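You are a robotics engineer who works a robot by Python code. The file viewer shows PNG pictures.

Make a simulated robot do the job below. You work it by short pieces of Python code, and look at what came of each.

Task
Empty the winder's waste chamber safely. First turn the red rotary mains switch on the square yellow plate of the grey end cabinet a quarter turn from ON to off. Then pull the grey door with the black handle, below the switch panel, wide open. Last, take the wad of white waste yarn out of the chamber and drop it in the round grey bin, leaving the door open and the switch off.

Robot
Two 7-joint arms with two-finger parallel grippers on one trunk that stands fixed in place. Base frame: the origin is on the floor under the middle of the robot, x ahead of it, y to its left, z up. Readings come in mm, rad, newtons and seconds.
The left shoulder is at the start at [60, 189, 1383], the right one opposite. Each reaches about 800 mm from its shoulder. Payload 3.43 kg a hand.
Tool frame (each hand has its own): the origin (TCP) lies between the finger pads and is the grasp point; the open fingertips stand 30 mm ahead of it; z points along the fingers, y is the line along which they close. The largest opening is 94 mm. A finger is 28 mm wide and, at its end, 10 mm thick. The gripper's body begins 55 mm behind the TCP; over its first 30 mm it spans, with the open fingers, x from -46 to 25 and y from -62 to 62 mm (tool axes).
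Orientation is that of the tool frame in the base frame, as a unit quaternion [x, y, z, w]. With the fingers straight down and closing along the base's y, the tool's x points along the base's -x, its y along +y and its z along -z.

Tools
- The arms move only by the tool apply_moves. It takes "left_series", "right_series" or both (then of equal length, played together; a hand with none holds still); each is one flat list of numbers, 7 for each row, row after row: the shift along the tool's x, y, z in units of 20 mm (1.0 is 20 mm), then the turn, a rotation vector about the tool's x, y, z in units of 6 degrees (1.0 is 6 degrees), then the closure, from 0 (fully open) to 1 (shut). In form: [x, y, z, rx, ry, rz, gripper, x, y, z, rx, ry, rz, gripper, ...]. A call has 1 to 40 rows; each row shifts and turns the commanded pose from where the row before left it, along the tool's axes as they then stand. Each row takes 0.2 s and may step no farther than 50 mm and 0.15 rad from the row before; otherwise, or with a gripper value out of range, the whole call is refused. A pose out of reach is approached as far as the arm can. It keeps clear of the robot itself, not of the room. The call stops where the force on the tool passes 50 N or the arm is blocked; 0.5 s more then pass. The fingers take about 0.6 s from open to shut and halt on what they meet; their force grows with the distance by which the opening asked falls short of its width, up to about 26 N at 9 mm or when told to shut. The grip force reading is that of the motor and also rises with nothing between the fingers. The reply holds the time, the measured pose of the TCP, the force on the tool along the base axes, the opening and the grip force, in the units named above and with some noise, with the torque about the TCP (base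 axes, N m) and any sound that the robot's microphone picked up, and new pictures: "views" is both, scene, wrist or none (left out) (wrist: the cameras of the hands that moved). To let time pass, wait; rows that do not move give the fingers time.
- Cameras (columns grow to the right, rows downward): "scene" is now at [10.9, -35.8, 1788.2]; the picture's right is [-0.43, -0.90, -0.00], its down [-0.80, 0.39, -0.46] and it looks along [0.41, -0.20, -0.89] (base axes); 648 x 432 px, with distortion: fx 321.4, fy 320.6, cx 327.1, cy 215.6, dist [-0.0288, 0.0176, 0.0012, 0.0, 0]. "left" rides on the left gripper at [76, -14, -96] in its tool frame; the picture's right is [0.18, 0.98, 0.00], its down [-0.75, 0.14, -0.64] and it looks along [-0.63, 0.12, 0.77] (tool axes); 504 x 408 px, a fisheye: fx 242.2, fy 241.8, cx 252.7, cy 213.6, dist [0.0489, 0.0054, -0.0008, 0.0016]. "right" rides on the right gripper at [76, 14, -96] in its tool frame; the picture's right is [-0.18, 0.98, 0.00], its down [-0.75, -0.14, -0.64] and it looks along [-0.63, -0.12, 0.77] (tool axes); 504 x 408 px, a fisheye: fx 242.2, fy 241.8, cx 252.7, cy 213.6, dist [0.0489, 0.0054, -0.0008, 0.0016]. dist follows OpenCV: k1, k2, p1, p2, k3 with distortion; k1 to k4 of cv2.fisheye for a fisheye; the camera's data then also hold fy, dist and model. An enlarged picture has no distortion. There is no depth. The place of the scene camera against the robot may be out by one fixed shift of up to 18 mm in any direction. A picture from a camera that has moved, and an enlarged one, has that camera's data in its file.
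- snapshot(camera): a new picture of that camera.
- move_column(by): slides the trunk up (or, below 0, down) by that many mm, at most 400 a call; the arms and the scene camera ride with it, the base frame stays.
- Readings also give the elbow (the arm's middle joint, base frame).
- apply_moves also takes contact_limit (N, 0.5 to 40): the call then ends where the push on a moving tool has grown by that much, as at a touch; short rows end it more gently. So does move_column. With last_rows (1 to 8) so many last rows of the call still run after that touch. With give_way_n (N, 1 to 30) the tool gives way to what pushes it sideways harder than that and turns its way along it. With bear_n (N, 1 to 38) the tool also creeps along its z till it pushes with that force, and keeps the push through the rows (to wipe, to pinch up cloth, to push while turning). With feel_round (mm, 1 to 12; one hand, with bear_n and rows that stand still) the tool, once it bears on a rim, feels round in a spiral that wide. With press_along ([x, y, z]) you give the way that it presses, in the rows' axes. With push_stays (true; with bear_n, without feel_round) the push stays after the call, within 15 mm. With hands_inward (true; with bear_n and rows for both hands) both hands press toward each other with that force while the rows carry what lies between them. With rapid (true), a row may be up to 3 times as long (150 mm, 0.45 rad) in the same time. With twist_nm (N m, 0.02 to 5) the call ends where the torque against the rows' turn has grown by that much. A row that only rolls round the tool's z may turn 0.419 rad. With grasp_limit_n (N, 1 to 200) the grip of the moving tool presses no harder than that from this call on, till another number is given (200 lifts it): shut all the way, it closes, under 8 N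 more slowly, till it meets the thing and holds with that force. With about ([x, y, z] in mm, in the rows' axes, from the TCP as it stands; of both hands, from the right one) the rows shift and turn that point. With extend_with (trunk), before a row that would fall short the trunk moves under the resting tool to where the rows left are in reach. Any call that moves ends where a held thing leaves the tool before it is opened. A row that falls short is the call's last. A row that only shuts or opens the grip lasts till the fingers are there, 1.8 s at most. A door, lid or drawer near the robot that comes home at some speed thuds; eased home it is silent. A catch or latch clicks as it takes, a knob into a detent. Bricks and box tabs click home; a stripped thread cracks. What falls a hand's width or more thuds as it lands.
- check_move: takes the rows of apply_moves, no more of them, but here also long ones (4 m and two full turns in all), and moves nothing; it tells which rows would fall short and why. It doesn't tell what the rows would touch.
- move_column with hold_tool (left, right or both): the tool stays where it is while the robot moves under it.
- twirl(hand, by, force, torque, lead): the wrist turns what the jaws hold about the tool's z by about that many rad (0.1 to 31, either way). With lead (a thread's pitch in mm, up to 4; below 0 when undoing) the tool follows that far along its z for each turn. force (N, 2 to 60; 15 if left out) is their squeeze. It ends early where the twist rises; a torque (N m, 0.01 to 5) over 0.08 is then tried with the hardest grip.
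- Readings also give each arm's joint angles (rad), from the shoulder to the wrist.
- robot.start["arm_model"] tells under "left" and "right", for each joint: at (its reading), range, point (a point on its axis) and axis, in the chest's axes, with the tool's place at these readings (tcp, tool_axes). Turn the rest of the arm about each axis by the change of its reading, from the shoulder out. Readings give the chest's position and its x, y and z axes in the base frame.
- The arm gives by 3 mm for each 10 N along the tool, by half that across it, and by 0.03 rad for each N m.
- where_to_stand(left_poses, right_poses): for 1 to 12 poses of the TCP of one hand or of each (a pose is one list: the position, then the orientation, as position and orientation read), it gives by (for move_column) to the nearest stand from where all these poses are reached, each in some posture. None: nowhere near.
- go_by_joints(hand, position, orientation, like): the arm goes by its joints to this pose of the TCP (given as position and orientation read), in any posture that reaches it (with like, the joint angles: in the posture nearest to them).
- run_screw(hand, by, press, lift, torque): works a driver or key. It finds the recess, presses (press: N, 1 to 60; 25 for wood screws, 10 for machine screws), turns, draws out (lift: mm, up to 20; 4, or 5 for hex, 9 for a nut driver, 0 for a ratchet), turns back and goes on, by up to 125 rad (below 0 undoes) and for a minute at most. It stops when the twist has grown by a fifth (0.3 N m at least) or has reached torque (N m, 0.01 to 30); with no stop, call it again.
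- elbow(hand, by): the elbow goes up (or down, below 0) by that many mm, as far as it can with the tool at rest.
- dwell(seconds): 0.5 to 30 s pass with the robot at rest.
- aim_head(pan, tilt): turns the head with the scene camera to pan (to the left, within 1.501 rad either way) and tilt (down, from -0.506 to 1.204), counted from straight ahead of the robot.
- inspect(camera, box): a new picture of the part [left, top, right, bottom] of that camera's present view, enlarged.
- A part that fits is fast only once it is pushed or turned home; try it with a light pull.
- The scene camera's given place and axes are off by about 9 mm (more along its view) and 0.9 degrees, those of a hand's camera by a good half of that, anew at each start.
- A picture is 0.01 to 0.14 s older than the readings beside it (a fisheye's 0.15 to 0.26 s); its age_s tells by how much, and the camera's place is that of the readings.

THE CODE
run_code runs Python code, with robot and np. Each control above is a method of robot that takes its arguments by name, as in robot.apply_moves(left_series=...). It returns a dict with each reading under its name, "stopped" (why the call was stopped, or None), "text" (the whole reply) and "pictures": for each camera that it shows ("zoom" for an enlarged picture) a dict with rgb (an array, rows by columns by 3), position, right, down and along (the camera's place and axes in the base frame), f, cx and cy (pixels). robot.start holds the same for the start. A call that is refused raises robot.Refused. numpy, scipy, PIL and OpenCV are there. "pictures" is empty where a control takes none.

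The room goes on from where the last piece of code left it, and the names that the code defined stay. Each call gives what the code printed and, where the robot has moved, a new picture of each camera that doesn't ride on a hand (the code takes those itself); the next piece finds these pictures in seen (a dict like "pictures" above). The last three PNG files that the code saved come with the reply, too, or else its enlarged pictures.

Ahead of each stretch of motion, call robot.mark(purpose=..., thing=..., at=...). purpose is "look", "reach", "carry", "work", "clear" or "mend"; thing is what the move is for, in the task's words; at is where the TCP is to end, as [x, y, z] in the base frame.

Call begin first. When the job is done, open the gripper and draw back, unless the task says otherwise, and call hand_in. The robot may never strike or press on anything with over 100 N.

Request:
begin()

```text
The code runs in /workdir/runs/start0.
t: 0.0
left_position: [282.5, -44.5, 1359.5]
left_orientation: [0.0, 1.0, -0.001, 0.0]
left_ft_force: [0.8, 0.6, 0.6]
left_moment: [-0.03, -0.02, -0.02]
left_gripper_width: 94.2
left_grip_force: 0.0
left_joint angles: [-0.806, 0.175, -0.058, 2.068, 0.0, 0.956, 0.806]
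left_elbow: [117.5, 129.2, 1693.0]
right_position: [275.1, -429.0, 1359.8]
right_orientation: [0.0, 1.0, 0.001, 0.0]
right_ft_force: [0.9, -0.3, -0.1]
right_moment: [-0.01, 0.02, 0.03]
right_gripper_width: 93.8
right_grip_force: 0.0
right_joint angles: [0.836, 0.155, -0.023, 2.051, 0.0, 0.958, -0.836]
right_elbow: [112.5, -247.1, 1693.1]
trunk travel left (down, up): [-955.0, 35.0]
chest position: [1.9, -2.0, 1381.4]
chest axes: [[1.0, 0.0, -0.0006], [0.0, 1.0, 0.0011], [0.0006, -0.0011, 1.0]]
head pan, tilt: [-0.45, 1.094]
at 0 s; pictures: scene
```

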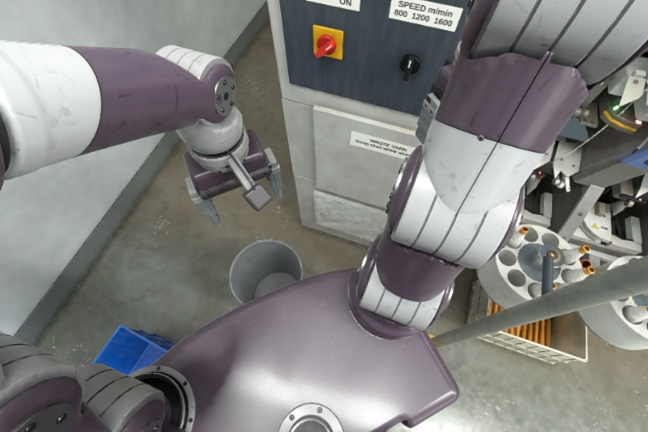

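```python
import numpy as np, cv2
from PIL import Image
s=robot.start
print(s.keys())
print(s['arm_model'])
p=s['pictures']['scene']; print({k:v for k,v in p.items() if k!='rgb'})
def save(p,n,sc=1):
    im=Image.fromarray(p['rgb'])
    if sc!=1: im=im.resize((int(im.width*sc),int(im.height*sc)),Image.LANCZOS)
    im.save(n)
P={}
P['s0']=p
save(p,'s0.png',2)
for c in ['left','right']:
    r=robot.snapshot(camera=c); P[c+'0']=r['pictures'][c]; save(P[c+'0'],c+'0.png',2)
    print({k:v for k,v in P[c+'0'].items() if k!='rgb'})
```

```text
dict_keys(['stopped', 'text', 't', 'left_position', 'left_orientation', 'left_ft_force', 'left_moment', 'left_gripper_width', 'left_grip_force', 'left_joint angles', 'left_elbow', 'right_position', 'right_orientation', 'right_ft_force', 'right_moment', 'right_gripper_width', 'right_grip_force', 'right_joint angles', 'right_elbow', 'trunk travel left (down, up)', 'chest position', 'chest axes', 'head pan, tilt', 'pictures', 'arm_model'])
{'left': {'at': [-0.80634, 0.17418, -0.05725, 2.06839, 0.00017, 0.95574, 0.80652], 'range': [[-2.25147, 2.25147], [-0.31416, 2.70526], [-0.45379, 1.65806], [0.03491, 2.56563], [-2.86234, 2.86234], [-2.00713, 0.95993], [-3.00197, 3.00197]], 'point': [[59.3, 190.3, -99.8], [59.2, 190.4, 0.2], [78.2, 170.7, 156.6], [114.8, 132.7, 310.3], [177.6, 67.2, 288.8], [281.6, -41.4, 182.9], [281.7, -41.5, 112.9]], 'axis': [[-0.0006, 0.0011, 1.0], [0.7218, 0.6921, -0.0004], [0.7218, 0.6921, -0.0004], [0.7218, 0.6921, -0.0004], [-0.5658, 0.5903, 0.5757], [0.7218, 0.6921, -0.0005], [-0.0008, 0.0015, 1.0]], 'slides': [False, False, False, False, False, False, False], 'tcp': [281.8, -41.7, -22.1], 'tool_axes': [[-1.0, -0.0001, -0.0008], [-0.0001, 1.0, -0.0015], [0.0008, -0.0015, -1.0]]}, 'right': {'at': [0.83549, 0.15516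, -0.02199, 2.05111, 0.0, 0.95749, -0.83549], 'range': [[-2.25147, 2.25147], [-0.31416, 2.70526], [-0.45379, 1.65806], [0.03491, 2.56563], [-2.86234, 2.86234], [-2.00713, 0.95993], [-3.00197, 3.00197]], 'point': [[59.3, -187.4, -99.4], [59.2, -187.3, 0.6], [75.6, -205.3, 157.5], [112.7, -246.2, 310.4], [173.6, -313.5, 289.0], [274.5, -425.2, 183.3], [274.6, -425.3, 113.3]], 'axis': [[0.0006, -0.0011, -1.0], [0.7416, 0.6708, -0.0003], [0.7416, 0.6708, -0.0003], [0.7416, 0.6708, -0.0003], [0.5489, -0.6071, -0.5746], [0.7416, 0.6709, -0.0004], [0.0005, -0.0012, -1.0]], 'slides': [False, False, False, False, False, False, False], 'tcp': [274.6, -425.4, -21.7], 'tool_axes': [[-1.0, -0.0001, -0.0005], [-0.0001, 1.0, -0.0012], [0.0005, -0.0012, -1.0]]}}
{'position': array([  10.9,  -35.8, 1788.2]), 'right': array([-4.348e-01, -9.005e-01, -8.000e-04]), 'down': array([-0.8008,  0.387 , -0.4571]), 'along': array([ 0.4119, -0.1981, -0.8894]), 'f': 321.4, 'cx': 327.1, 'cy': 215.6, 'fy': 320.6, 'dist': array([-0.0288,  0.0176,  0.0012,  0.    ,  0.    ]), 'model': 'radial', 'age_s': 0.022}
{'position': array([ 206. ,  -58.7, 1454.4]), 'right': array([-1.848e-01,  9.828e-01,  3.000e-04]), 'down': array([0.7531, 0.1413, 0.6426]), 'along': array([ 0.6315,  0.1189, -0.7662]), 'f': 242.2, 'cx': 252.7, 'cy': 213.6, 'fy': 241.8, 'dist': array([ 0.0489,  0.0054, -0.0008,  0.0016]), 'model': 'fisheye', 'age_s': 0.182}
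{'position': array([ 201.2, -414.8, 1455.4]), 'right': array([1.843e-01, 9.828e-01, 1.000e-04]), 'down': array([ 0.754 , -0.1415,  0.6415]), 'along': array([ 0.6306, -0.1182, -0.7671]), 'f': 242.2, 'cx': 252.7, 'cy': 213.6, 'fy': 241.8, 'dist': array([ 0.0489,  0.0054, -0.0008,  0.0016]), 'model': 'fisheye', 'age_s': 0.245}
at 0 s; pictures: s0.png, left0.png, right0.png
```

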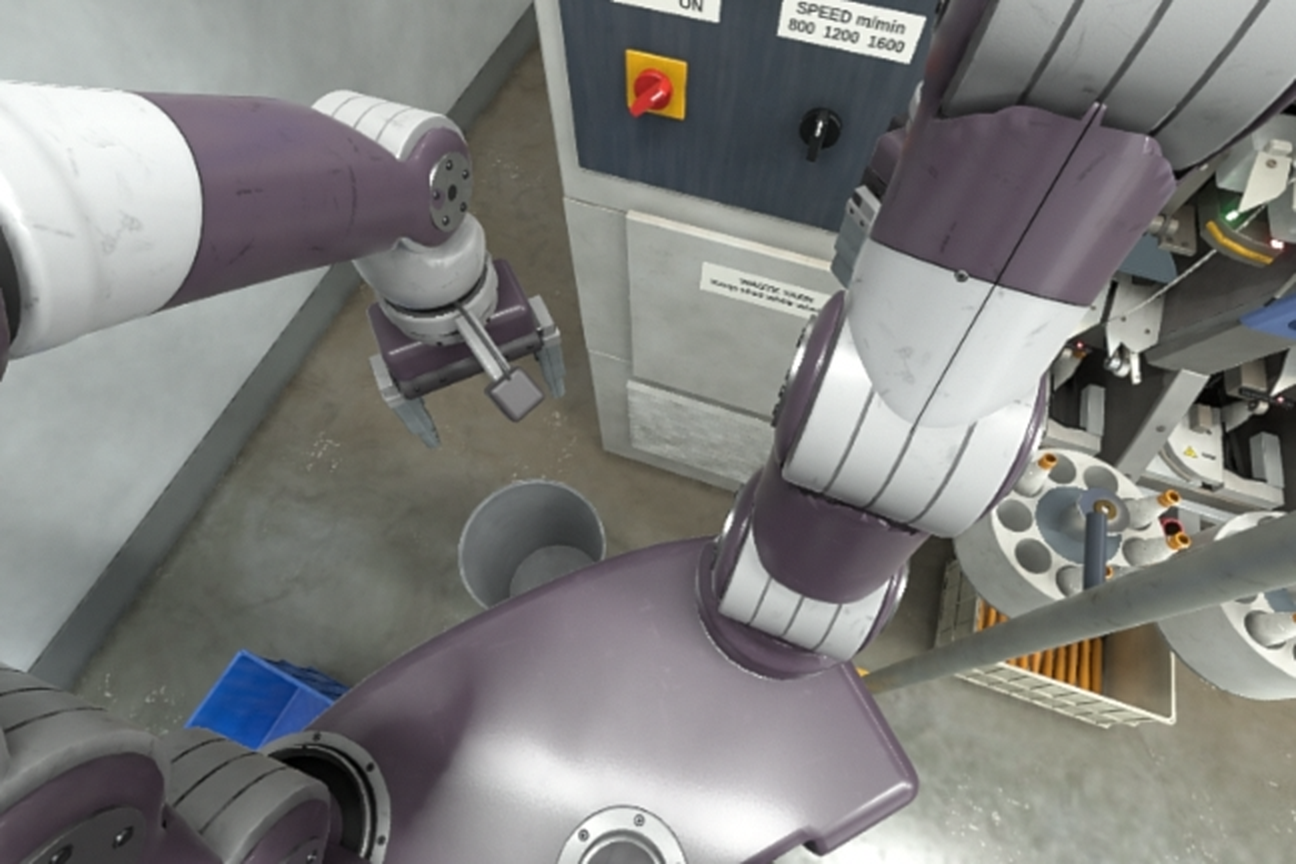

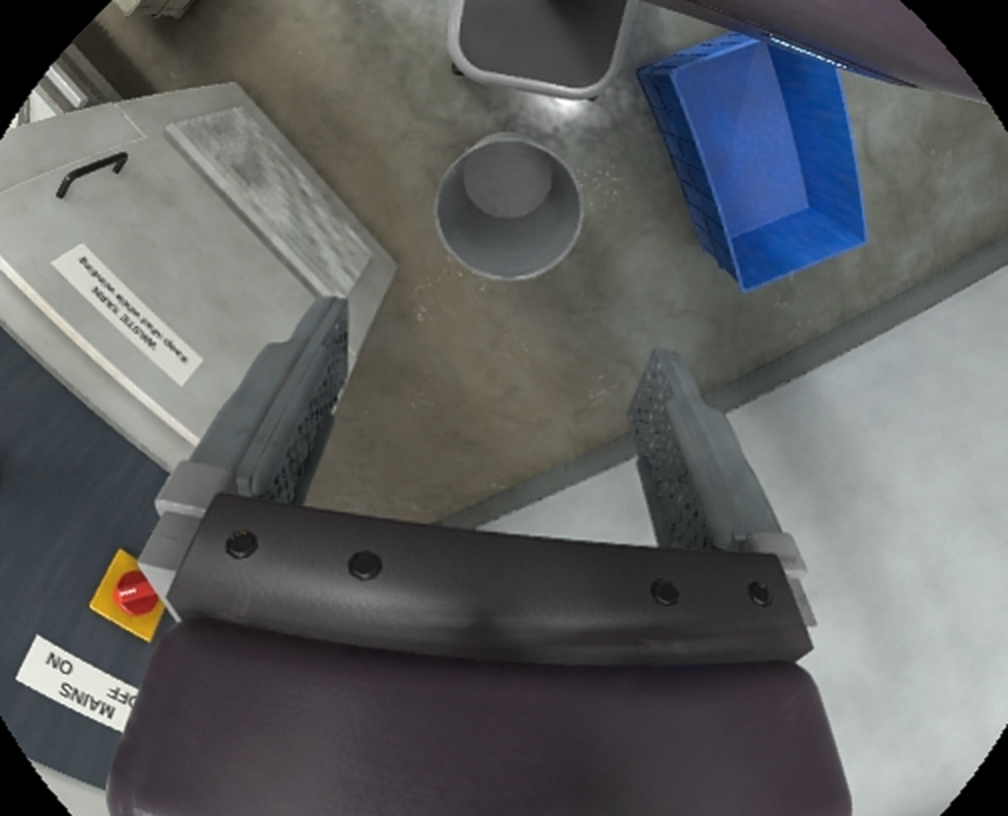

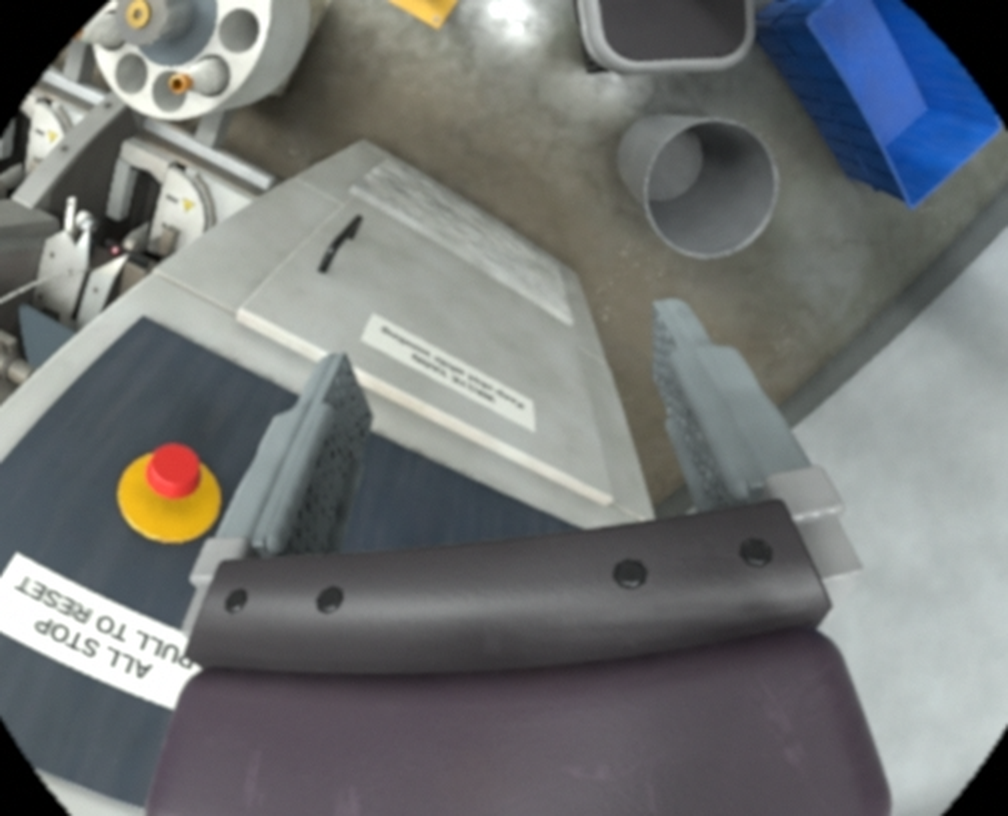

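```python
def zoom(cam,box,name):
    r=robot.inspect(camera=cam,box=box); p=r['pictures']['zoom']; P[name]=p; save(p,name+'.png'); print(name,p['rgb'].shape,{k:v for k,v in p.items() if k!='rgb'}); return p
zoom('scene',[270,0,480,140],'zs1')
zoom('scene',[270,90,440,260],'zs2')
zoom('left',[0,250,130,380],'zl1')
```

```text
zs1 (436, 648, 3) {'position': array([  10.9,  -35.8, 1788.2]), 'right': array([-4.348e-01, -9.005e-01, -8.000e-04]), 'down': array([-0.8008,  0.387 , -0.4571]), 'along': array([ 0.4119, -0.1981, -0.8894]), 'f': 978.9, 'cx': 175.9, 'cy': 667.8, 'age_s': 0.022}
zs2 (436, 648, 3) {'position': array([  10.9,  -35.8, 1788.2]), 'right': array([-4.348e-01, -9.005e-01, -8.000e-04]), 'down': array([-0.8008,  0.387 , -0.4571]), 'along': array([ 0.4119, -0.1981, -0.8894]), 'f': 817.1, 'cx': 252.4, 'cy': 322.9, 'age_s': 0.022}
zl1 (504, 504, 3) {'position': array([ 206. ,  -58.7, 1454.4]), 'right': array([-1.848e-01,  9.828e-01,  3.000e-04]), 'down': array([0.7531, 0.1413, 0.6426]), 'along': array([ 0.6315,  0.1189, -0.7662]), 'f': 254.4, 'cx': 545.4, 'cy': -41.8, 'age_s': 0.182}
at 0 s; pictures: zs1.png, zs2.png, zl1.png
```

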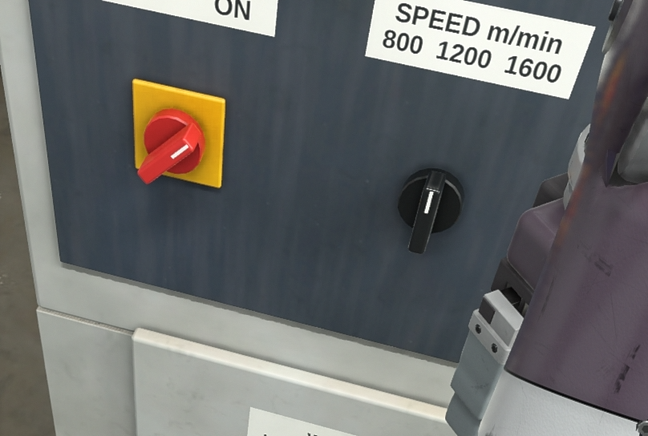

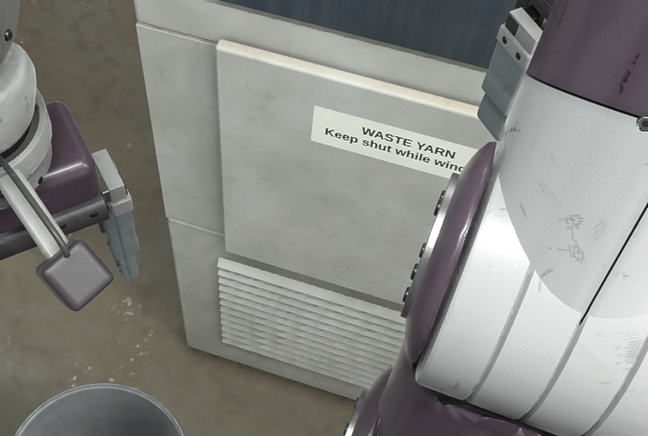

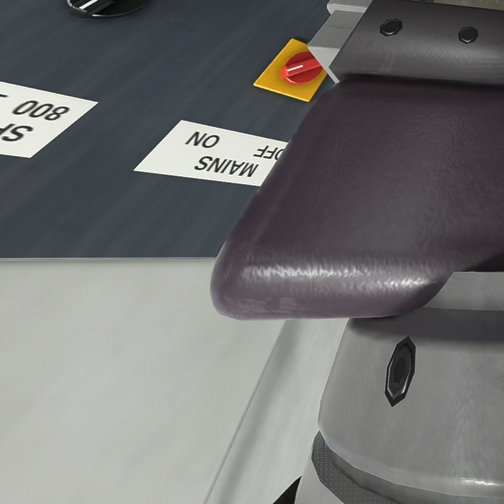

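```python
zoom('scene',[295,15,375,70],'zs3')
zoom('left',[0,30,200,250],'zl2')
zoom('right',[100,60,340,280],'zr1')
```

```text
zs3 (436, 648, 3) {'position': array([  10.9,  -35.8, 1788.2]), 'right': array([-4.348e-01, -9.005e-01, -8.000e-04]), 'down': array([-0.8008,  0.387 , -0.4571]), 'along': array([ 0.4119, -0.1981, -0.8894]), 'f': 2487.1, 'cx': 262.1, 'cy': 1573.8, 'age_s': 0.022}
zl2 (504, 504, 3) {'position': array([ 206. ,  -58.7, 1454.4]), 'right': array([-1.848e-01,  9.828e-01,  3.000e-04]), 'down': array([0.7531, 0.1413, 0.6426]), 'along': array([ 0.6315,  0.1189, -0.7662]), 'f': 212.9, 'cx': 456.5, 'cy': 456.5, 'age_s': 0.182}
zr1 (504, 504, 3) {'position': array([ 201.2, -414.8, 1455.4]), 'right': array([1.843e-01, 9.828e-01, 1.000e-04]), 'down': array([ 0.754 , -0.1415,  0.6415]), 'along': array([ 0.6306, -0.1182, -0.7671]), 'f': 404.5, 'cx': 331.5, 'cy': 354.6, 'age_s': 0.245}
at 0 s; pictures: zs3.png, zl2.png, zr1.png
```

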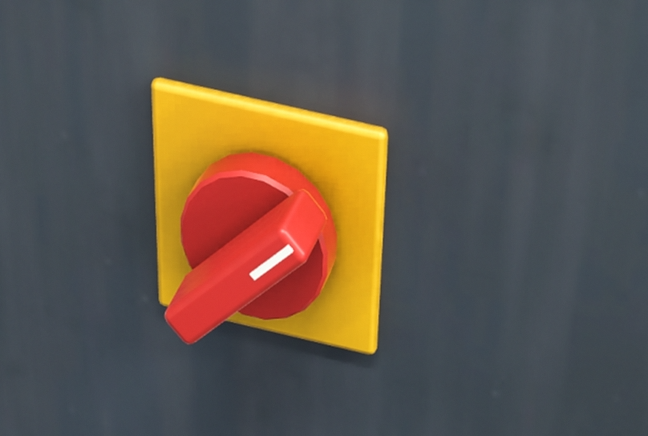

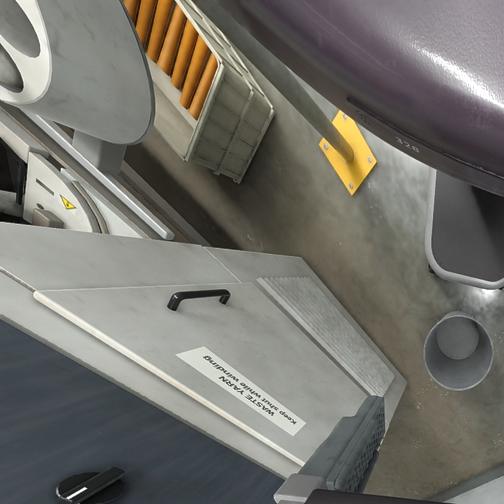

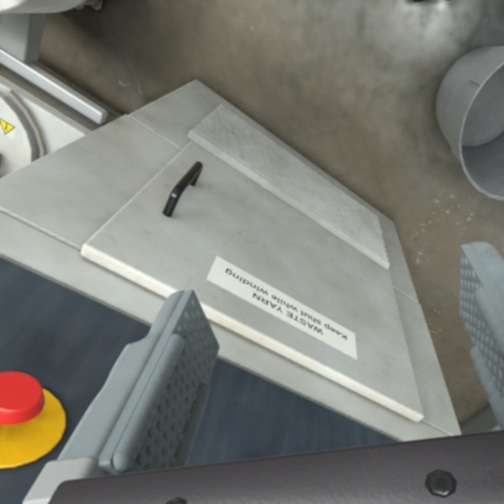

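```python
def ray(p,u,v):
    fx=p['f']; fy=p.get('fy',fx); K=np.array([[fx,0,p['cx']],[0,fy,p['cy']],[0,0,1.]])
    pt=np.array([[[u,v]]],float)
    m=p.get('model')
    if m=='fisheye': x,y=cv2.fisheye.undistortPoints(pt,K,np.array(p['dist'],float).reshape(4,1))[0,0]
    elif m is not None and 'dist' in p: x,y=cv2.undistortPoints(pt,K,np.array(p['dist'],float))[0,0]
    else: x,y=(u-p['cx'])/fx,(v-p['cy'])/fy
    d=x*np.array(p['right'])+y*np.array(p['down'])+np.array(p['along'])
    return np.array(p['position'],float),d/np.linalg.norm(d)
def proj(p,X):
    X=np.atleast_2d(X).astype(float)-np.array(p['position'])
    c=np.stack([X@p['right'],X@p['down'],X@p['along']],1)
    fx=p['f']; fy=p.get('fy',fx); K=np.array([[fx,0,p['cx']],[0,fy,p['cy']],[0,0,1.]])
    m=p.get('model')
    if m=='fisheye':
        r=np.hypot(c[:,0],c[:,1]); th=np.arctan2(r,c[:,2]); k=p['dist']
        td=th*(1+k[0]*th**2+k[1]*th**4+k[2]*th**6+k[3]*th**8)
        return np.stack([fx*td*c[:,0]/r+p['cx'],fy*td*c[:,1]/r+p['cy']],1)
    d=np.array(p['dist'],float) if m is not None and 'dist' in p else np.zeros(5)
    return cv2.projectPoints(c,np.zeros(3),np.zeros(3),K,d)[0][:,0]
def tri(*obs):
    A=np.zeros((3,3));b=np.zeros(3);R=[]
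    for n,u,v in obs:
        o,d=ray(P[n],u,v);M=np.eye(3)-np.outer(d,d);A+=M;b+=M@o;R.append((o,M))
    X=np.linalg.solve(A,b)
    return X.round(1),[round(float(np.linalg.norm(M@(X-o))),1) for o,M in R]
def onplane(n,u,v,p0,nrm):
    o,d=ray(P[n],u,v); t=(np.array(p0)-o)@nrm/(d@nrm); return o+t*d
np.set_printoptions(suppress=True,precision=3)
print('door TL',tri(('zs2',218,44),('zr1',422,419)))
print('door TR',tri(('zl2',35,294),('zr1',83,250)))
print('label TL',tri(('zs2',314,106),('zr1',357,359),('zl2',294,436)))
print('label BL',tri(('zs2',311,140),('zr1',354,333),('zl2',306,421)))
print('label TR',tri(('zr1',206,280),('zl2',176,355)))
print('label BR',tri(('zr1',217,256),('zl2',204,346)))
print('handle top',tri(('zr1',167,213),('zl2',171,308)))
print('handle bot',tri(('zr1',193,184),('zl2',224,303)))
print('door BL',tri(('zs2',225,250),('zr1',391,284)))
print('cab floor R',tri(('zr1',196,80),('zl2',302,257)))
print('cab floor L',tri(('zr1',396,225),('zl2',408,380),('zs2',188,346)))
print('plate TR',tri(('zs3',387,130),('zl1',253,86)))
print('plate TL',tri(('zs3',153,80),('zl1',309,102)))
print('plate BR',tri(('zs3',376,353),('zl1',293,39)))
print('mains label BR',tri(('zs1',275,36),('zl1',182,121)))
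print('speed label BL',tri(('zs1',365,56),('zl1',98,101)))
```

```text
door TL (array([ 787.4, -358.3,  970.6]), [5.9, 5.9])
door TR (array([ 355. , -741.6, 1010.6]), [0.1, 0.1])
label TL (array([ 647.7, -450.9,  941.8]), [16.6, 6.2, 10.9])
label BL (array([ 642.8, -451.4,  873.5]), [20.0, 6.1, 14.1])
label TR (array([ 447.5, -640.1,  952.8]), [0.3, 0.3])
label BR (array([ 444.2, -638. ,  885.6]), [0.4, 0.4])
handle top (array([ 379.3, -698.6,  855. ]), [1.4, 1.4])
handle bot (array([ 381.4, -699.2,  708.5]), [0.6, 0.6])
door BL (array([ 801.3, -356.2,  447. ]), [2.9, 2.9])
cab floor R (array([ 271.6, -851. ,  -37.7]), [0.3, 0.3])
cab floor L (array([ 825.3, -280.8,   -3.9]), [8.9, 28.7, 28.8])
plate TR (array([ 685.5, -415.5, 1286.8]), [10.3, 10.3])
plate TL (array([ 752.1, -364.4, 1280.8]), [10.8, 10.8])
plate BR (array([ 682.3, -413.3, 1208.7]), [10.7, 10.7])
mains label BR (array([ 662.7, -443. , 1342.1]), [9.7, 9.7])
speed label BL (array([ 606.3, -488.5, 1343.7]), [10.8, 10.8])
at 0 s; pictures: none, as the robot has not moved
```

```python
zoom('left',[200,50,310,160],'zl3')
zoom('right',[295,40,405,150],'zr3')
zoom('scene',[210,220,330,320],'zs4')
```

```text
zl3 (504, 504, 3) {'position': array([ 206. ,  -58.7, 1454.4]), 'right': array([-0.185,  0.983,  0.   ]), 'down': array([0.753, 0.141, 0.643]), 'along': array([ 0.631,  0.119, -0.766]), 'f': 886.1, 'cx': 241.6, 'cy': 702.9, 'age_s': 0.182}
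zr3 (504, 504, 3) {'position': array([ 201.2, -414.8, 1455.4]), 'right': array([0.184, 0.983, 0.   ]), 'down': array([ 0.754, -0.141,  0.641]), 'along': array([ 0.631, -0.118, -0.767]), 'f': 716.3, 'cx': -118.2, 'cy': 697.7, 'age_s': 0.245}
zs4 (436, 648, 3) {'position': array([  10.9,  -35.8, 1788.2]), 'right': array([-0.435, -0.9  , -0.001]), 'down': array([-0.801,  0.387, -0.457]), 'along': array([ 0.412, -0.198, -0.889]), 'f': 1391.1, 'cx': 572.4, 'cy': -18.9, 'age_s': 0.022}
at 0 s; pictures: zl3.png, zr3.png, zs4.png
```

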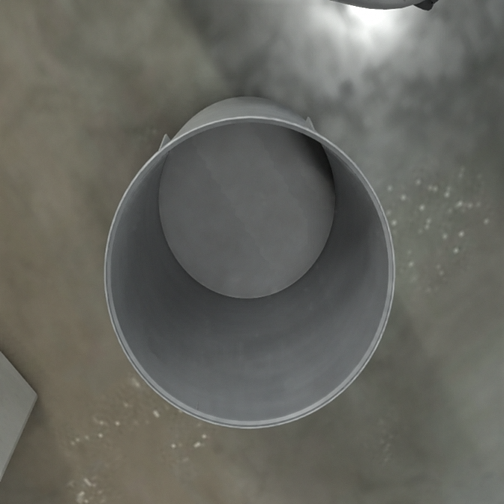

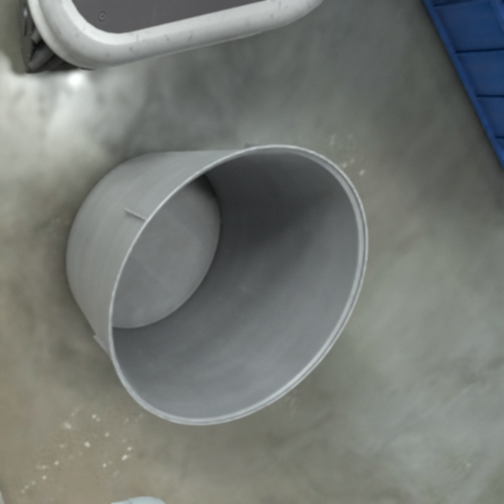

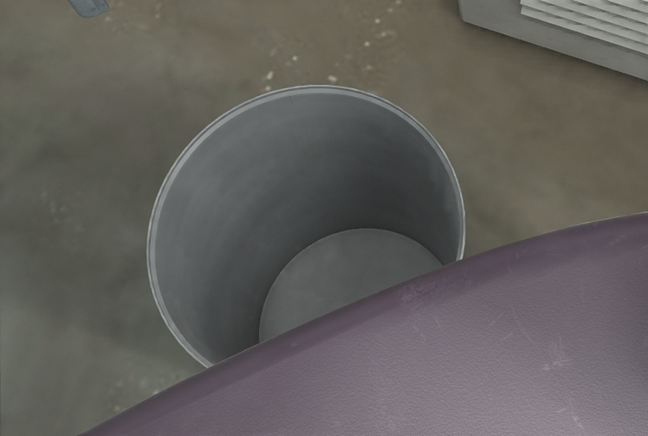

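```python
from scipy.optimize import least_squares
from scipy.spatial.transform import Rotation as Rot, Slerp
CAM={'s':'scene','l':'left','r':'right'}
def camof(n):
    n=n[1:] if n[0]=='z' else n
    return n[0]
def corr(p,c):
    q=dict(p); R=np.stack([p['right'],p['down'],p['along']],1)
    R2=R@Rot.from_rotvec(c[:3]).as_matrix()
    q['right'],q['down'],q['along']=R2.T; q['position']=np.array(p['position'])+R@c[3:]
    return q
# cabinet coords: a along the face (to the left as seen from the robot), d out of the face, z
def cab(v,a,d,z):
    th=v['th']; e=np.array([np.cos(th),np.sin(th),0]); n=np.array([-np.sin(th),np.cos(th),0])
    return e*a+n*(d-v['D'])+np.array([0,0,z])
V0=dict(th=0.724,D=810,aDL=350,aDR=-225,zDT=1000,zDB=460,dD=20,aLL=185,aLR=-90,zLT=950,zLB=880,aH=-180,zHT=855,zHB=710,aCL=440,aCR=-350,
  aPL=310,aPR=240,zPT=1285,zPB=1210,dP=8,aML=200,zML=1342,aSL=130,dL=3,bx=430,by=-20,bz=350,br=160)
OBS=[
(lambda v:cab(v,v['aDL'],v['dD'],v['zDT']),[('zs2',218,46),('zr1',421,416)]),
(lambda v:cab(v,v['aDR'],v['dD'],v['zDT']),[('zl2',37,291),('zr1',85,245)]),
(lambda v:cab(v,v['aDL'],v['dD'],v['zDB']),[('zs2',225,250)]),
(lambda v:cab(v,v['aLL'],v['dD'],v['zLT']),[('zs2',314,106),('zr1',357,359),('zl2',294,436),('zs1',248,407)]),
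(lambda v:cab(v,v['aLL'],v['dD'],v['zLB']),[('zs2',311,140),('zr1',354,333),('zl2',306,421)]),
(lambda v:cab(v,v['aLR'],v['dD'],v['zLT']),[('zr1',206,280),('zl2',176,355)]),
(lambda v:cab(v,v['aLR'],v['dD'],v['zLB']),[('zr1',217,256),('zl2',204,346)]),
(lambda v:cab(v,v['aH'],v['dD'],v['zHT']),[('zr1',167,213),('zl2',171,308)]),
(lambda v:cab(v,v['aH'],v['dD'],v['zHB']),[('zr1',193,184),('zl2',224,303)]),
(lambda v:cab(v,v['aCR'],0,0),[('zr1',196,80),('zl2',302,257)]),
(lambda v:cab(v,v['aCL'],0,0),[('zr1',396,225),('zl2',408,380),('zs2',188,346),('zs4',463,22),('zl3',37,396)]),
(lambda v:cab(v,v['aPR'],v['dP'],v['zPT']),[('zs3',387,130),('zl1',253,86)]),
(lambda v:cab(v,v['aPL'],v['dP'],v['zPT']),[('zs3',152,82),('zl1',309,102)]),
(lambda v:cab(v,v['aPR'],v['dP'],v['zPB']),[('zs3',376,354),('zl1',293,39)]),
(lambda v:cab(v,v['aPL'],v['dP'],v['zPB']),[('zs3',159,304)]),
(lambda v:cab(v,v['aML'],v['dL'],v['zML']),[('zs1',275,36),('zl1',182,121)]),
(lambda v:cab(v,v['aSL'],v['dL'],v['zML']),[('zs1',365,56),('zl1',98,101)]),
]
RIM=[('zl3',[(105,270),(395,268),(250,429),(248,116),(146,383),(355,380),(150,160),(350,160)]),
('zr3',[(368,240),(275,145),(197,424),(108,335),(147,217),(322,360)]),
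('zs4',[(147,252),(315,85),(466,220),(205,366),(200,135),(420,125)])]
PRI=[lambda v:(v['dD']-20)/6,lambda v:(v['dP']-8)/4,lambda v:(v['dL']-3)/2,lambda v:((v['aPL']-v['aPR'])-(v['zPT']-v['zPB']))/1]
def fit():
    keys=list(V0)
    def unpack(x):
        return dict(zip(keys,x[:len(keys)])),{c:x[len(keys)+6*i:len(keys)+6*i+6] for i,c in enumerate('slr')}
    rays={}
    def lray(n,u,w):
        k=(n,u,w)
        if k not in rays:
            p=P[n];o,d=ray(p,u,w);rays[k]=np.stack([p['right'],p['down'],p['along']],0)@d
        return rays[k]
    def res(x):
        v,C=unpack(x);r=[];Q={}
        def g(n):
            if n not in Q:
                q=corr(P[n],C[camof(n)]);Q[n]=(q['position'],np.stack([q['right'],q['down'],q['along']],1))
            return Q[n]
        for f,obs in OBS:
            X=f(v)
            for n,u,w in obs:
                o,R=g(n);d=R@lray(n,u,w);e=(X-o)/np.linalg.norm(X-o)-d
                r+=list(e/0.003)
        for n,pts in RIM:
            for u,w in pts:
                o,R=g(n);d=R@lray(n,u,w);X=o+d*(v['bz']-o[2])/d[2]
                r.append((np.hypot(X[0]-v['bx'],X[1]-v['by'])-v['br'])/3)
        for f in PRI:r.append(f(v))
        for c in 'slr':
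            sr,st=(0.010,10) if c=='s' else (0.006,3.5)
            r+=list(C[c][:3]/sr)+list(C[c][3:]/st)
        return np.array(r)
    x0=np.r_[[V0[k] for k in keys],np.zeros(18)]
    so=least_squares(res,x0,x_scale='jac',loss='soft_l1')
    v,C=unpack(so.x); sd=np.sqrt(np.diag(np.linalg.pinv(so.jac.T@so.jac)))
    print({k:(round(float(v[k]),3 if k=='th' else 1),round(float(s),3 if k=='th' else 1)) for k,s in zip(keys,sd)});print(C,so.cost)
    return v,C,so
v,C,so=fit()
print(so.fun.round(1))
```

```text
{'th': (0.786, 0.007), 'D': (785.7, 6.2), 'aDL': (257.4, 7.7), 'aDR': (-270.9, 6.8), 'zDT': (1013.0, 4.9), 'zDB': (529.2, 12.2), 'dD': (19.7, 4.3), 'aLL': (126.0, 6.5), 'aLR': (-135.1, 6.2), 'zLT': (956.5, 5.2), 'zLB': (885.5, 5.8), 'aH': (-224.6, 7.1), 'zHT': (851.9, 6.9), 'zHB': (707.5, 8.1), 'aCL': (374.7, 10.2), 'aCR': (-397.3, 10.4), 'aPL': (258.3, 6.3), 'aPR': (179.0, 5.8), 'zPT': (1285.0, 3.2), 'zPB': (1205.6, 3.6), 'dP': (7.7, 3.6), 'aML': (144.1, 5.6), 'zML': (1339.9, 3.0), 'aSL': (71.9, 5.4), 'dL': (2.9, 1.9), 'bx': (486.9, 6.6), 'by': (2.4, 5.0), 'bz': (402.5, 12.7), 'br': (161.4, 2.0)}
{'s': array([-0.004,  0.013, -0.002, 10.84 ,  4.778,  1.497]), 'l': array([-0.006, -0.002,  0.002, -0.648,  0.036, -0.053]), 'r': array([-0.001,  0.001, -0.001,  1.481,  0.717, -0.243])} 14.890469187487973
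[-0.7 -0.3 -0.6  0.1  1.   0.2  0.1 -0.1  0.2 -0.1  0.1 -0.1 -0.2 -0.4
 -0.   0.1 -0.3  0.2  0.1 -0.5  0.1 -0.2 -0.8  0.5 -0.3 -0.6  0.   0.
  0.2 -0.1  0.1  0.4  0.1  1.9  0.6  1.  -0.7  0.2 -0.4 -0.3  0.1 -0.2
 -0.2  0.1 -0.1  0.4  0.6 -0.5  1.  -0.4  0.5  0.   0.6 -0.6 -0.1 -0.6
  0.2 -0.6  0.1 -0.2  0.4  0.6 -0.2 -0.2 -0.9  0.5 -1.7 -0.5 -0.8  3.2
 -0.3  1.4  0.   0.5 -0.1  0.3  0.4  0.1 -0.4  0.2 -0.2  0.   0.3 -0.2
 -0.3 -0.1 -0.4  0.1 -0.   0.2  0.  -0.1  0.3  0.3  0.4  0.1 -0.2 -0.2
 -0.   0.2  0.   0.1  0.1  0.3 -0.1 -0.2 -0.1 -0.3 -0.2 -0.3 -0.   0.2
  0.1  0.5 -0.2 -0.2  0.3  0.2  0.2  0.   0.  -0.3  0.  -0.  -0.4  0.
  0.5  0.3  0.1  0.2 -0.  -0.2 -0.2 -0.7 -0.1 -0.1 -0.  -0.1 -0.4  1.3
 -0.2  1.1  0.5  0.1 -1.  -0.3  0.3 -0.2  0.  -0.  -0.2  0.2 -0.2  0.4
  0.2 -0.1]
at 0 s; pictures: none, as the robot has not moved
```

```python
PC=lambda n:corr(P[n],C[camof(n)])
def ray2(n,u,w): return ray(PC(n),u,w)
def tri(*obs):
    A=np.zeros((3,3));b=np.zeros(3);R=[]
    for n,u,w in obs:
        o,d=ray2(n,u,w);M=np.eye(3)-np.outer(d,d);A+=M;b+=M@o;R.append((o,M))
    X=np.linalg.solve(A,b)
    return X.round(1),[round(float(np.linalg.norm(M@(X-o))),1) for o,M in R]
def onplane(n,u,w,p0,nrm):
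    o,d=ray2(n,u,w); nrm=np.array(nrm,float); t=(np.array(p0)-o)@nrm/(d@nrm); return o+t*d
Z=np.array([0,0,1.])
def en(v): th=v['th']; return np.array([np.cos(th),np.sin(th),0]),np.array([-np.sin(th),np.cos(th),0])
E,N=en(v)
tocab=lambda X:np.array([X@E,X@N+v['D'],X[2]])
print('pole foot',onplane('zl2',348,154,[0,0,5],Z))
print('wall base',[onplane('left0',u/2,w/2,[0,0,0],Z) for u,w in [(1005,232),(700,395),(440,520)]])
print('magazine hub',tri(('s0',1105/2,508/2),('right0',138/2,14/2)))
print('base front',onplane('left0',456/2,72/2,[0,0,0],Z),onplane('left0',592/2,98/2,[0,0,0],Z))
print('estop',tocab(onplane('right0',169/2,496/2,cab(v,0,5,0),N)))
print('speed',tocab(onplane('zs1',432,200,cab(v,0,5,0),N)))
for d in (30,35,40,45):
    print(d,[tocab(onplane('zs3',u,w,cab(v,0,d,0),N)).round(1) for u,w in [(164,318),(188,345),(305,260),(280,231)]])
for d in (14,18,22):
    print('disc',d,[tocab(onplane('zs3',u,w,cab(v,0,d,0),N)).round(1) for u,w in [(181,230),(240,172),(324,260),(268,319)]])
AM=s['arm_model']; CH0=np.array(s['chest position'])
def fk(h,q,ch=None,full=False):
    m=AM[h]; R=np.eye(3);t=np.zeros(3);pts=[];ax=[]
    for i in range(7):
        a=np.array(m['axis'][i]);a=a/np.linalg.norm(a);p=np.array(m['point'][i])
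        pts.append(R@p+t);ax.append(R@a)
        Ri=Rot.from_rotvec(a*(q[i]-m['at'][i])).as_matrix()
        t=t+R@(p-Ri@p);R=R@Ri
    ch=CH0 if ch is None else np.array(ch)
    T=R@np.array(m['tcp'])+t+ch; Rt=R@np.array(m['tool_axes']).T
    return (T,Rt,np.array(pts)+ch,np.array(ax)) if full else (T,Rt)
print(fk('right',s['right_joint angles']),fk('right',np.zeros(7),full=True))
zoom('left',[35,265,100,330],'zl4')
zoom('right',[145,95,195,145],'zr4')
zoom('left',[20,65,75,110],'zl5')
```

```text
pole foot [ -83.544 -559.657    5.   ]
wall base [array([  49.045, 1939.915,    0.   ]), array([1118.501,  882.629,    0.   ]), array([2051.209,  -35.419,    0.   ])]
magazine hub (array([  -0.9, -777.2,  922.8]), [0.2, 0.2])
base front [ 210.681 -193.335    0.   ] [209.549 183.146   0.   ]
estop [-224.016    5.    1247.643]
speed [  -4.148    5.    1238.455]
30 [array([ 247.7,   30. , 1217.4]), array([ 239. ,   30. , 1209.2]), array([ 197.5,   30. , 1251.1]), array([ 206.3,   30. , 1259.2])]
35 [array([ 245.8,   35. , 1221.3]), array([ 237.2,   35. , 1213.2]), array([ 195.9,   35. , 1254.7]), array([ 204.7,   35. , 1262.8])]
40 [array([ 243.8,   40. , 1225.3]), array([ 235.3,   40. , 1217.2]), array([ 194.3,   40. , 1258.4]), array([ 203. ,   40. , 1266.5])]
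45 [array([ 241.9,   45. , 1229.2]), array([ 233.5,   45. , 1221.2]), array([ 192.7,   45. , 1262.1]), array([ 201.4,   45. , 1270.1])]
disc 14 [array([ 246.8,   14. , 1239.6]), array([ 225.7,   14. , 1265. ]), array([ 195.8,   14. , 1240.8]), array([ 215.3,   14. , 1214.1])]
disc 18 [array([ 245.3,   18. , 1242.6]), array([ 224.3,   18. , 1267.8]), array([ 194.6,   18. , 1243.8]), array([ 213.9,   18. , 1217.1])]
disc 22 [array([ 243.8,   22. , 1245.5]), array([ 223. ,   22. , 1270.6]), array([ 193.4,   22. , 1246.7]), array([ 212.6,   22. , 1220.2])]
(array([ 276.457, -427.596, 1360.078]), array([[-1.   , -0.   ,  0.001],
       [-0.   ,  1.   , -0.002],
       [-0.001, -0.002, -1.   ]])) (array([  60.584, -188.327, 2175.119]), array([[ 1.   ,  0.   , -0.001],
       [-0.   ,  1.   ,  0.001],
       [ 0.001, -0.001,  1.   ]]), array([[  61.2  , -189.4  , 1282.   ],
       [  61.121, -189.326, 1382.   ],
       [  61.03 , -189.11 , 1540.778],
       [  95.557, -188.902, 1699.635],
       [  60.854, -188.781, 1786.19 ],
       [  60.733, -188.647, 1970.119],
       [  60.622, -188.534, 2040.119]]), array([[ 0.001, -0.001, -1.   ],
       [-0.   ,  1.   , -0.001],
       [-0.   ,  1.   , -0.001],
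       [-0.   ,  1.   , -0.001],
       [-0.001,  0.001,  1.   ],
       [ 0.   ,  1.   , -0.001],
       [-0.001,  0.001,  1.   ]]))
zl4 (504, 504, 3) {'position': array([ 206. ,  -58.7, 1454.4]), 'right': array([-0.185,  0.983,  0.   ]), 'down': array([0.753, 0.141, 0.643]), 'along': array([ 0.631,  0.119, -0.766]), 'f': 894.1, 'cx': 1149.3, 'cy': -164.8, 'age_s': 0.182}
zr4 (504, 504, 3) {'position': array([ 201.2, -414.8, 1455.4]), 'right': array([0.184, 0.983, 0.   ]), 'down': array([ 0.754, -0.141,  0.641]), 'along': array([ 0.631, -0.118, -0.767]), 'f': 1880.2, 'cx': 962.7, 'cy': 1056.3, 'age_s': 0.245}
zl5 (504, 504, 3) {'position': array([ 206. ,  -58.7, 1454.4]), 'right': array([-0.185,  0.983,  0.   ]), 'down': array([0.753, 0.141, 0.643]), 'along': array([ 0.631,  0.119, -0.766]), 'f': 817.1, 'cx': 1260.6, 'cy': 876.0, 'age_s': 0.182}
at 0 s; pictures: zl4.png, zr4.png, zl5.png
```

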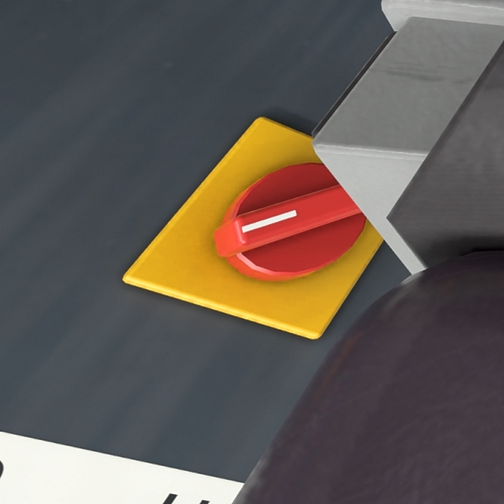

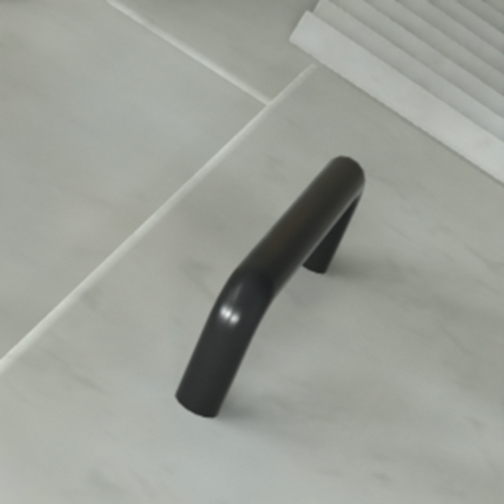

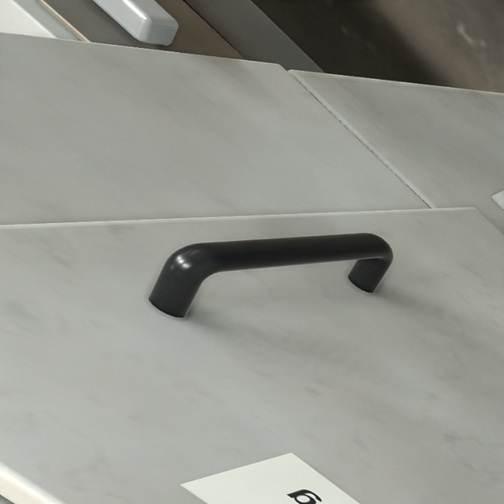

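```python
V0.update({k:float(x) for k,x in v.items()})
V0.update(dK=40,kL1=27,kL2=32,kW=12,kA=0.785,kS1=7,kS2=22)
def knob(v,l,w,d=None,ang=None):
    ang=v['kA'] if ang is None else ang   # clockwise from up, seen from the front
    ac=(v['aPL']+v['aPR'])/2; zc=(v['zPT']+v['zPB'])/2
    x=l*np.sin(ang)+w*np.cos(ang); z=l*np.cos(ang)-w*np.sin(ang)
    return cab(v,ac-x,v['dK'] if d is None else d,zc+z)
OBS[7]=(OBS[7][0],[('zr4',197,403),('zl5',168,304)])
OBS[8]=(OBS[8][0],[('zr4',316,264),('zl5',361,283)])
OBS[10]=(OBS[10][0],[('zl2',408,380),('zs2',188,346),('zs4',463,22),('zl3',37,396)])
OBS[11][1][1]=('zl4',123,279);OBS[12][1][1]=('zl4',316,337);OBS[13][1][1]=('zl4',260,117)
OBS+=[(lambda v:knob(v,v['kS1'],0),[('zs3',252,275),('zl4',296,213)]),(lambda v:knob(v,v['kS2'],0),[('zs3',291,249),('zl4',243,229)]),
(lambda v:knob(v,-v['kL2'],-v['kW']/2),[('zs3',164,318)]),(lambda v:knob(v,-v['kL2'],v['kW']/2),[('zs3',188,345)]),
(lambda v:knob(v,v['kL1'],v['kW']/2),[('zs3',305,260)]),(lambda v:knob(v,v['kL1'],-v['kW']/2),[('zs3',280,231)]),
(lambda v:cab(v,v['aDR'],v['dD'],v['zDB']),[('zr4',312,64),('zl5',474,207)])]
v,C,so=fit();E,N=en(v)
pa=cab(v,v['aH'],0,0)
print([tocab(onplane('zl5',u,w,pa,E)).round(1) for u,w in [(280,238),(280,252),(280,266),(220,257),(350,246)]])
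print(tri(('zl5',280,252),('zr4',296,226)), tocab(tri(('zl5',280,252),('zr4',296,226))[0]))
for u,w in [(282,216),(310,238)]: print(tocab(onplane('zr4',u,w,cab(v,0,v['dD']+38,0),N)))
print(knob(v,0,0))
```

```text
{'th': (0.786, 0.006), 'D': (786.3, 6.4), 'aDL': (259.2, 7.2), 'aDR': (-268.5, 6.8), 'zDT': (1014.8, 5.0), 'zDB': (532.5, 9.6), 'dD': (21.0, 4.5), 'aLL': (128.1, 6.2), 'aLR': (-132.2, 6.0), 'zLT': (958.6, 5.3), 'zLB': (888.0, 5.9), 'aH': (-221.5, 6.8), 'zHT': (853.9, 6.7), 'zHB': (714.0, 8.2), 'aCL': (375.5, 9.8), 'aCR': (-391.0, 9.6), 'aPL': (259.1, 6.1), 'aPR': (180.2, 5.6), 'zPT': (1284.9, 3.2), 'zPB': (1206.1, 3.6), 'dP': (7.5, 3.6), 'aML': (145.9, 5.5), 'zML': (1340.8, 3.0), 'aSL': (73.7, 5.3), 'dL': (3.1, 1.9), 'bx': (487.7, 7.0), 'by': (2.6, 5.0), 'bz': (411.0, 14.5), 'br': (160.3, 2.3), 'dK': (45.2, 5.6), 'kL1': (30.1, 4.3), 'kL2': (27.4, 4.5), 'kW': (11.7, 2.8), 'kA': (0.8, 0.0), 'kS1': (10.8, 3.1), 'kS2': (29.1, 3.1)}
{'s': array([-0.005,  0.013,  0.001,  8.995,  1.97 ,  3.121]), 'l': array([-0.008, -0.001,  0.001, -0.23 ,  0.671,  0.097]), 'r': array([-0.005,  0.005, -0.   ,  0.808, -0.065, -0.482])} 12.492443813891398
[array([-221.5,   74.1,  803.6]), array([-221.5,   61.2,  798.2]), array([-221.5,   47.8,  792.6]), array([-221.5,   60.7,  837.6]), array([-221.5,   62. ,  745.8])]
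(array([ 352.2, -662.7,  804.7]), [2.5, 2.5]) [-219.741   68.718  804.7  ]
[-229.661   59.01   776.6  ]
[-218.662   59.01   779.908]
[ 679.435 -368.511 1245.503]
at 0 s; pictures: none, as the robot has not moved
```

```python
def ik(h,T,R,q0,ch=None,w=0.02,marg=0.03):
    lo,hi=np.array(AM[h]['range']).T; q0=np.clip(np.array(q0,float),lo+marg+1e-6,hi-marg-1e-6)
    def res(q):
        t,r=fk(h,q,ch); return np.r_[(t-T)/10,Rot.from_matrix(r@R.T).as_rotvec()*20,w*(q-q0)]
    def jac(q):
        t,r,p,a=fk(h,q,ch,True); return np.vstack([np.cross(a,t-p).T/10,a.T*20,w*np.eye(7)])
    so=least_squares(res,q0,jac,bounds=(lo+marg,hi-marg),max_nfev=60)
    return so.x,float(np.linalg.norm(so.fun[:6])*10)
def frame(z,x):
    z=np.array(z,float);z/=np.linalg.norm(z);x=np.array(x,float);x=x-z*(x@z);x/=np.linalg.norm(x);return np.stack([x,np.cross(z,x),z],1)
def dirv(yaw,pitch):
    y,p=np.radians([yaw,pitch]);return np.array([np.cos(y)*np.cos(p),np.sin(y)*np.cos(p),-np.sin(p)])
qR0=np.array(s['right_joint angles']);qL0=np.array(s['left_joint angles'])
bar=lambda ang:-E*np.sin(ang)+Z*np.cos(ang)
for sg in (1,-1):
    for ang in (np.pi/4,-np.pi/4):
        for q7 in (-2,0,2):
            q,e=ik('right',knob(v,0,0,54),frame(-N,sg*bar(ang)),[0,0.9,0.3,1.4,-0.8,-1,q7])
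            if e<1: print(sg,round(ang,2),q,round(e,2));break
HA,HD=259,15
def doorpt(th,r,t,z):
    # r from hinge toward the free edge, t = d coordinate with the door shut
    th=np.radians(th);u=-E*np.cos(th)+N*np.sin(th);n=N*np.cos(th)+E*np.sin(th)
    return cab(v,HA,HD,z)+u*r+n*(t-HD)
def doordist(th,X):
    t=np.radians(th);u=-E*np.cos(t)+N*np.sin(t);n=N*np.cos(t)+E*np.sin(t)
    Y=np.atleast_2d(X)-cab(v,HA,HD,0);L=np.stack([Y@u,Y@n+HD,Y[:,2]],1)
    return np.linalg.norm(L-np.clip(L,[0,0,v['zDB']],[HA-v['aDR'],v['dD'],v['zDT']]),axis=1)
def armpts(p): return np.vstack([np.linspace(p[i],p[i+1],8) for i in range(0,6)])
for pit,H in [(20,1080),(30,1100),(30,1180),(40,1150)]:
    print('pitch',pit,'H',H);q=np.array([1,1.2,0.4,1.6,0.2,-1,0])
    for th,ph in [(0,-15),(15,-15),(30,-15),(45,-10),(60,10),(75,40),(90,70),(100,85)]:
        T=doorpt(th,HA-v['aH'],61,784);R=frame(dirv(-45-th+ph,pit),-Z)
        q,e=ik('right',T,R,q,[2,-2,H]);_,_,p,_=fk('right',q,[2,-2,H],True)
        print(th,ph,T.round(),q.round(2),round(e,1),p[5].round(),doordist(th,armpts(p)).min().round())
```

```text
1 0.79 [ 0.06   1.052  0.306  1.249  0.801 -1.179 -2.73 ] 0.0
1 -0.79 [ 0.06   0.798  1.322  0.098 -2.167  0.93  -1.506] 0.0
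-1 0.79 [ 0.06   1.064  0.279  1.269  0.799 -1.182  0.416] 0.0
-1 -0.79 [ 0.06   1.051  0.309  1.248  0.801 -1.179 -1.159] 0.0
pitch 20 H 1080
0 -15 [ 356. -669.  784.] [ 1.01  1.16  0.35  1.52  0.04 -1.11 -0.01] 0.0 [ 260. -503.  854.] 163.0
15 -15 [ 290. -563.  784.] [ 0.81  1.04  0.55  1.82  0.47 -1.45  0.12] 0.0 [ 240. -377.  854.] 163.0
30 -15 [ 253. -442.  784.] [ 0.3   1.02  0.66  1.92  1.15 -1.39  0.45] 0.0 [ 252. -249.  854.] 163.0
45 -10 [ 248. -316.  784.] [-0.28  1.05  0.57  1.9   1.87 -1.08  0.38] 0.0 [ 281. -126.  854.] 165.0
60 10 [ 276. -193.  784.] [-0.68  1.09  0.43  1.76  2.3  -1.13  0.11] 0.0 [293.  -1. 854.] 162.0
75 40 [335. -82. 784.] [-0.89  1.2   0.28  1.52  2.32 -1.32 -0.11] 0.0 [302. 108. 854.] 141.0
90 70 [421.  10. 784.] [-0.93  1.4   0.11  1.18  2.16 -1.46 -0.4 ] 0.0 [340. 185. 854.] 110.0
100 85 [491.  58. 784.] [-0.89  1.69 -0.08  0.74  2.07 -1.57 -0.72] 0.0 [394. 225. 854.] 94.0
pitch 30 H 1100
0 -15 [ 356. -669.  784.] [ 1.01  1.16  0.3   1.51  0.05 -0.88 -0.01] 0.0 [ 268. -516.  887.] 153.0
15 -15 [ 290. -563.  784.] [ 0.84  1.02  0.5   1.84  0.43 -1.24  0.1 ] 0.0 [ 243. -391.  887.] 153.0
30 -15 [ 253. -442.  784.] [ 0.37  1.    0.62  1.97  1.01 -1.25  0.43] 0.0 [ 252. -265.  887.] 153.0
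45 -10 [ 248. -316.  784.] [-0.22  1.03  0.53  1.97  1.71 -0.94  0.46] 0.0 [ 279. -141.  887.] 155.0
60 10 [ 276. -193.  784.] [-0.64  1.08  0.38  1.86  2.21 -0.93  0.16] 0.0 [292. -17. 887.] 155.0
75 40 [335. -82. 784.] [-0.86  1.18  0.24  1.62  2.3  -1.12 -0.09] 0.0 [304.  93. 887.] 133.0
90 70 [421.  10. 784.] [-0.9   1.36  0.08  1.28  2.2  -1.27 -0.39] 0.0 [346. 171. 887.] 102.0
100 85 [491.  58. 784.] [-0.87  1.62 -0.08  0.87  2.17 -1.4  -0.7 ] 0.0 [402. 212. 887.] 86.0
pitch 30 H 1180
0 -15 [ 356. -669.  784.] [ 1.01  1.43  0.27  1.29  0.04 -0.89 -0.01] 0.0 [ 268. -516.  887.] 153.0
15 -15 [ 290. -563.  784.] [ 0.84  1.29  0.48  1.6   0.43 -1.26  0.11] 0.0 [ 243. -391.  887.] 153.0
30 -15 [ 253. -442.  784.] [ 0.37  1.28  0.59  1.72  1.01 -1.25  0.44] 0.0 [ 252. -265.  887.] 153.0
45 -10 [ 248. -316.  784.] [-0.22  1.31  0.52  1.73  1.7  -0.94  0.47] 0.0 [ 279. -141.  887.] 155.0
60 10 [ 276. -193.  784.] [-0.64  1.35  0.37  1.62  2.2  -0.92  0.18] 0.0 [292. -17. 887.] 155.0
75 40 [335. -82. 784.] [-0.86  1.44  0.21  1.39  2.29 -1.11 -0.08] 0.0 [304.  93. 887.] 133.0
90 70 [421.  10. 784.] [-0.9   1.65  0.03  1.02  2.2  -1.28 -0.41] 0.0 [346. 171. 887.] 102.0
100 85 [491.  58. 784.] [-0.87  2.08 -0.21  0.34  2.18 -1.49 -0.86] 6.0 [397. 206. 891.] 81.0
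pitch 40 H 1150
0 -15 [ 356. -669.  784.] [ 1.01  1.27  0.25  1.4   0.05 -0.65 -0.01] 0.0 [ 278. -533.  916.] 140.0
15 -15 [ 290. -563.  784.] [ 0.87  1.11  0.45  1.75  0.39 -1.03  0.08] 0.0 [ 249. -411.  916.] 140.0
30 -15 [ 253. -442.  784.] [ 0.46  1.08  0.58  1.91  0.87 -1.11  0.43] 0.0 [ 252. -285.  916.] 140.0
45 -10 [ 248. -316.  784.] [-0.13  1.11  0.53  1.94  1.49 -0.82  0.58] 0.0 [ 275. -162.  916.] 142.0
60 10 [ 276. -193.  784.] [-0.59  1.16  0.36  1.86  2.05 -0.74  0.28] 0.0 [290. -37. 916.] 142.0
75 40 [335. -82. 784.] [-0.82  1.25  0.2   1.64  2.24 -0.9  -0.05] 0.0 [308.  73. 916.] 121.0
90 70 [421.  10. 784.] [-0.86  1.43  0.04  1.3   2.22 -1.07 -0.39] 0.0 [355. 152. 916.] 91.0
100 85 [491.  58. 784.] [-0.83  1.69 -0.12  0.86  2.26 -1.23 -0.72] 0.0 [412. 194. 916.] 74.0
at 0 s; pictures: none, as the robot has not moved
```

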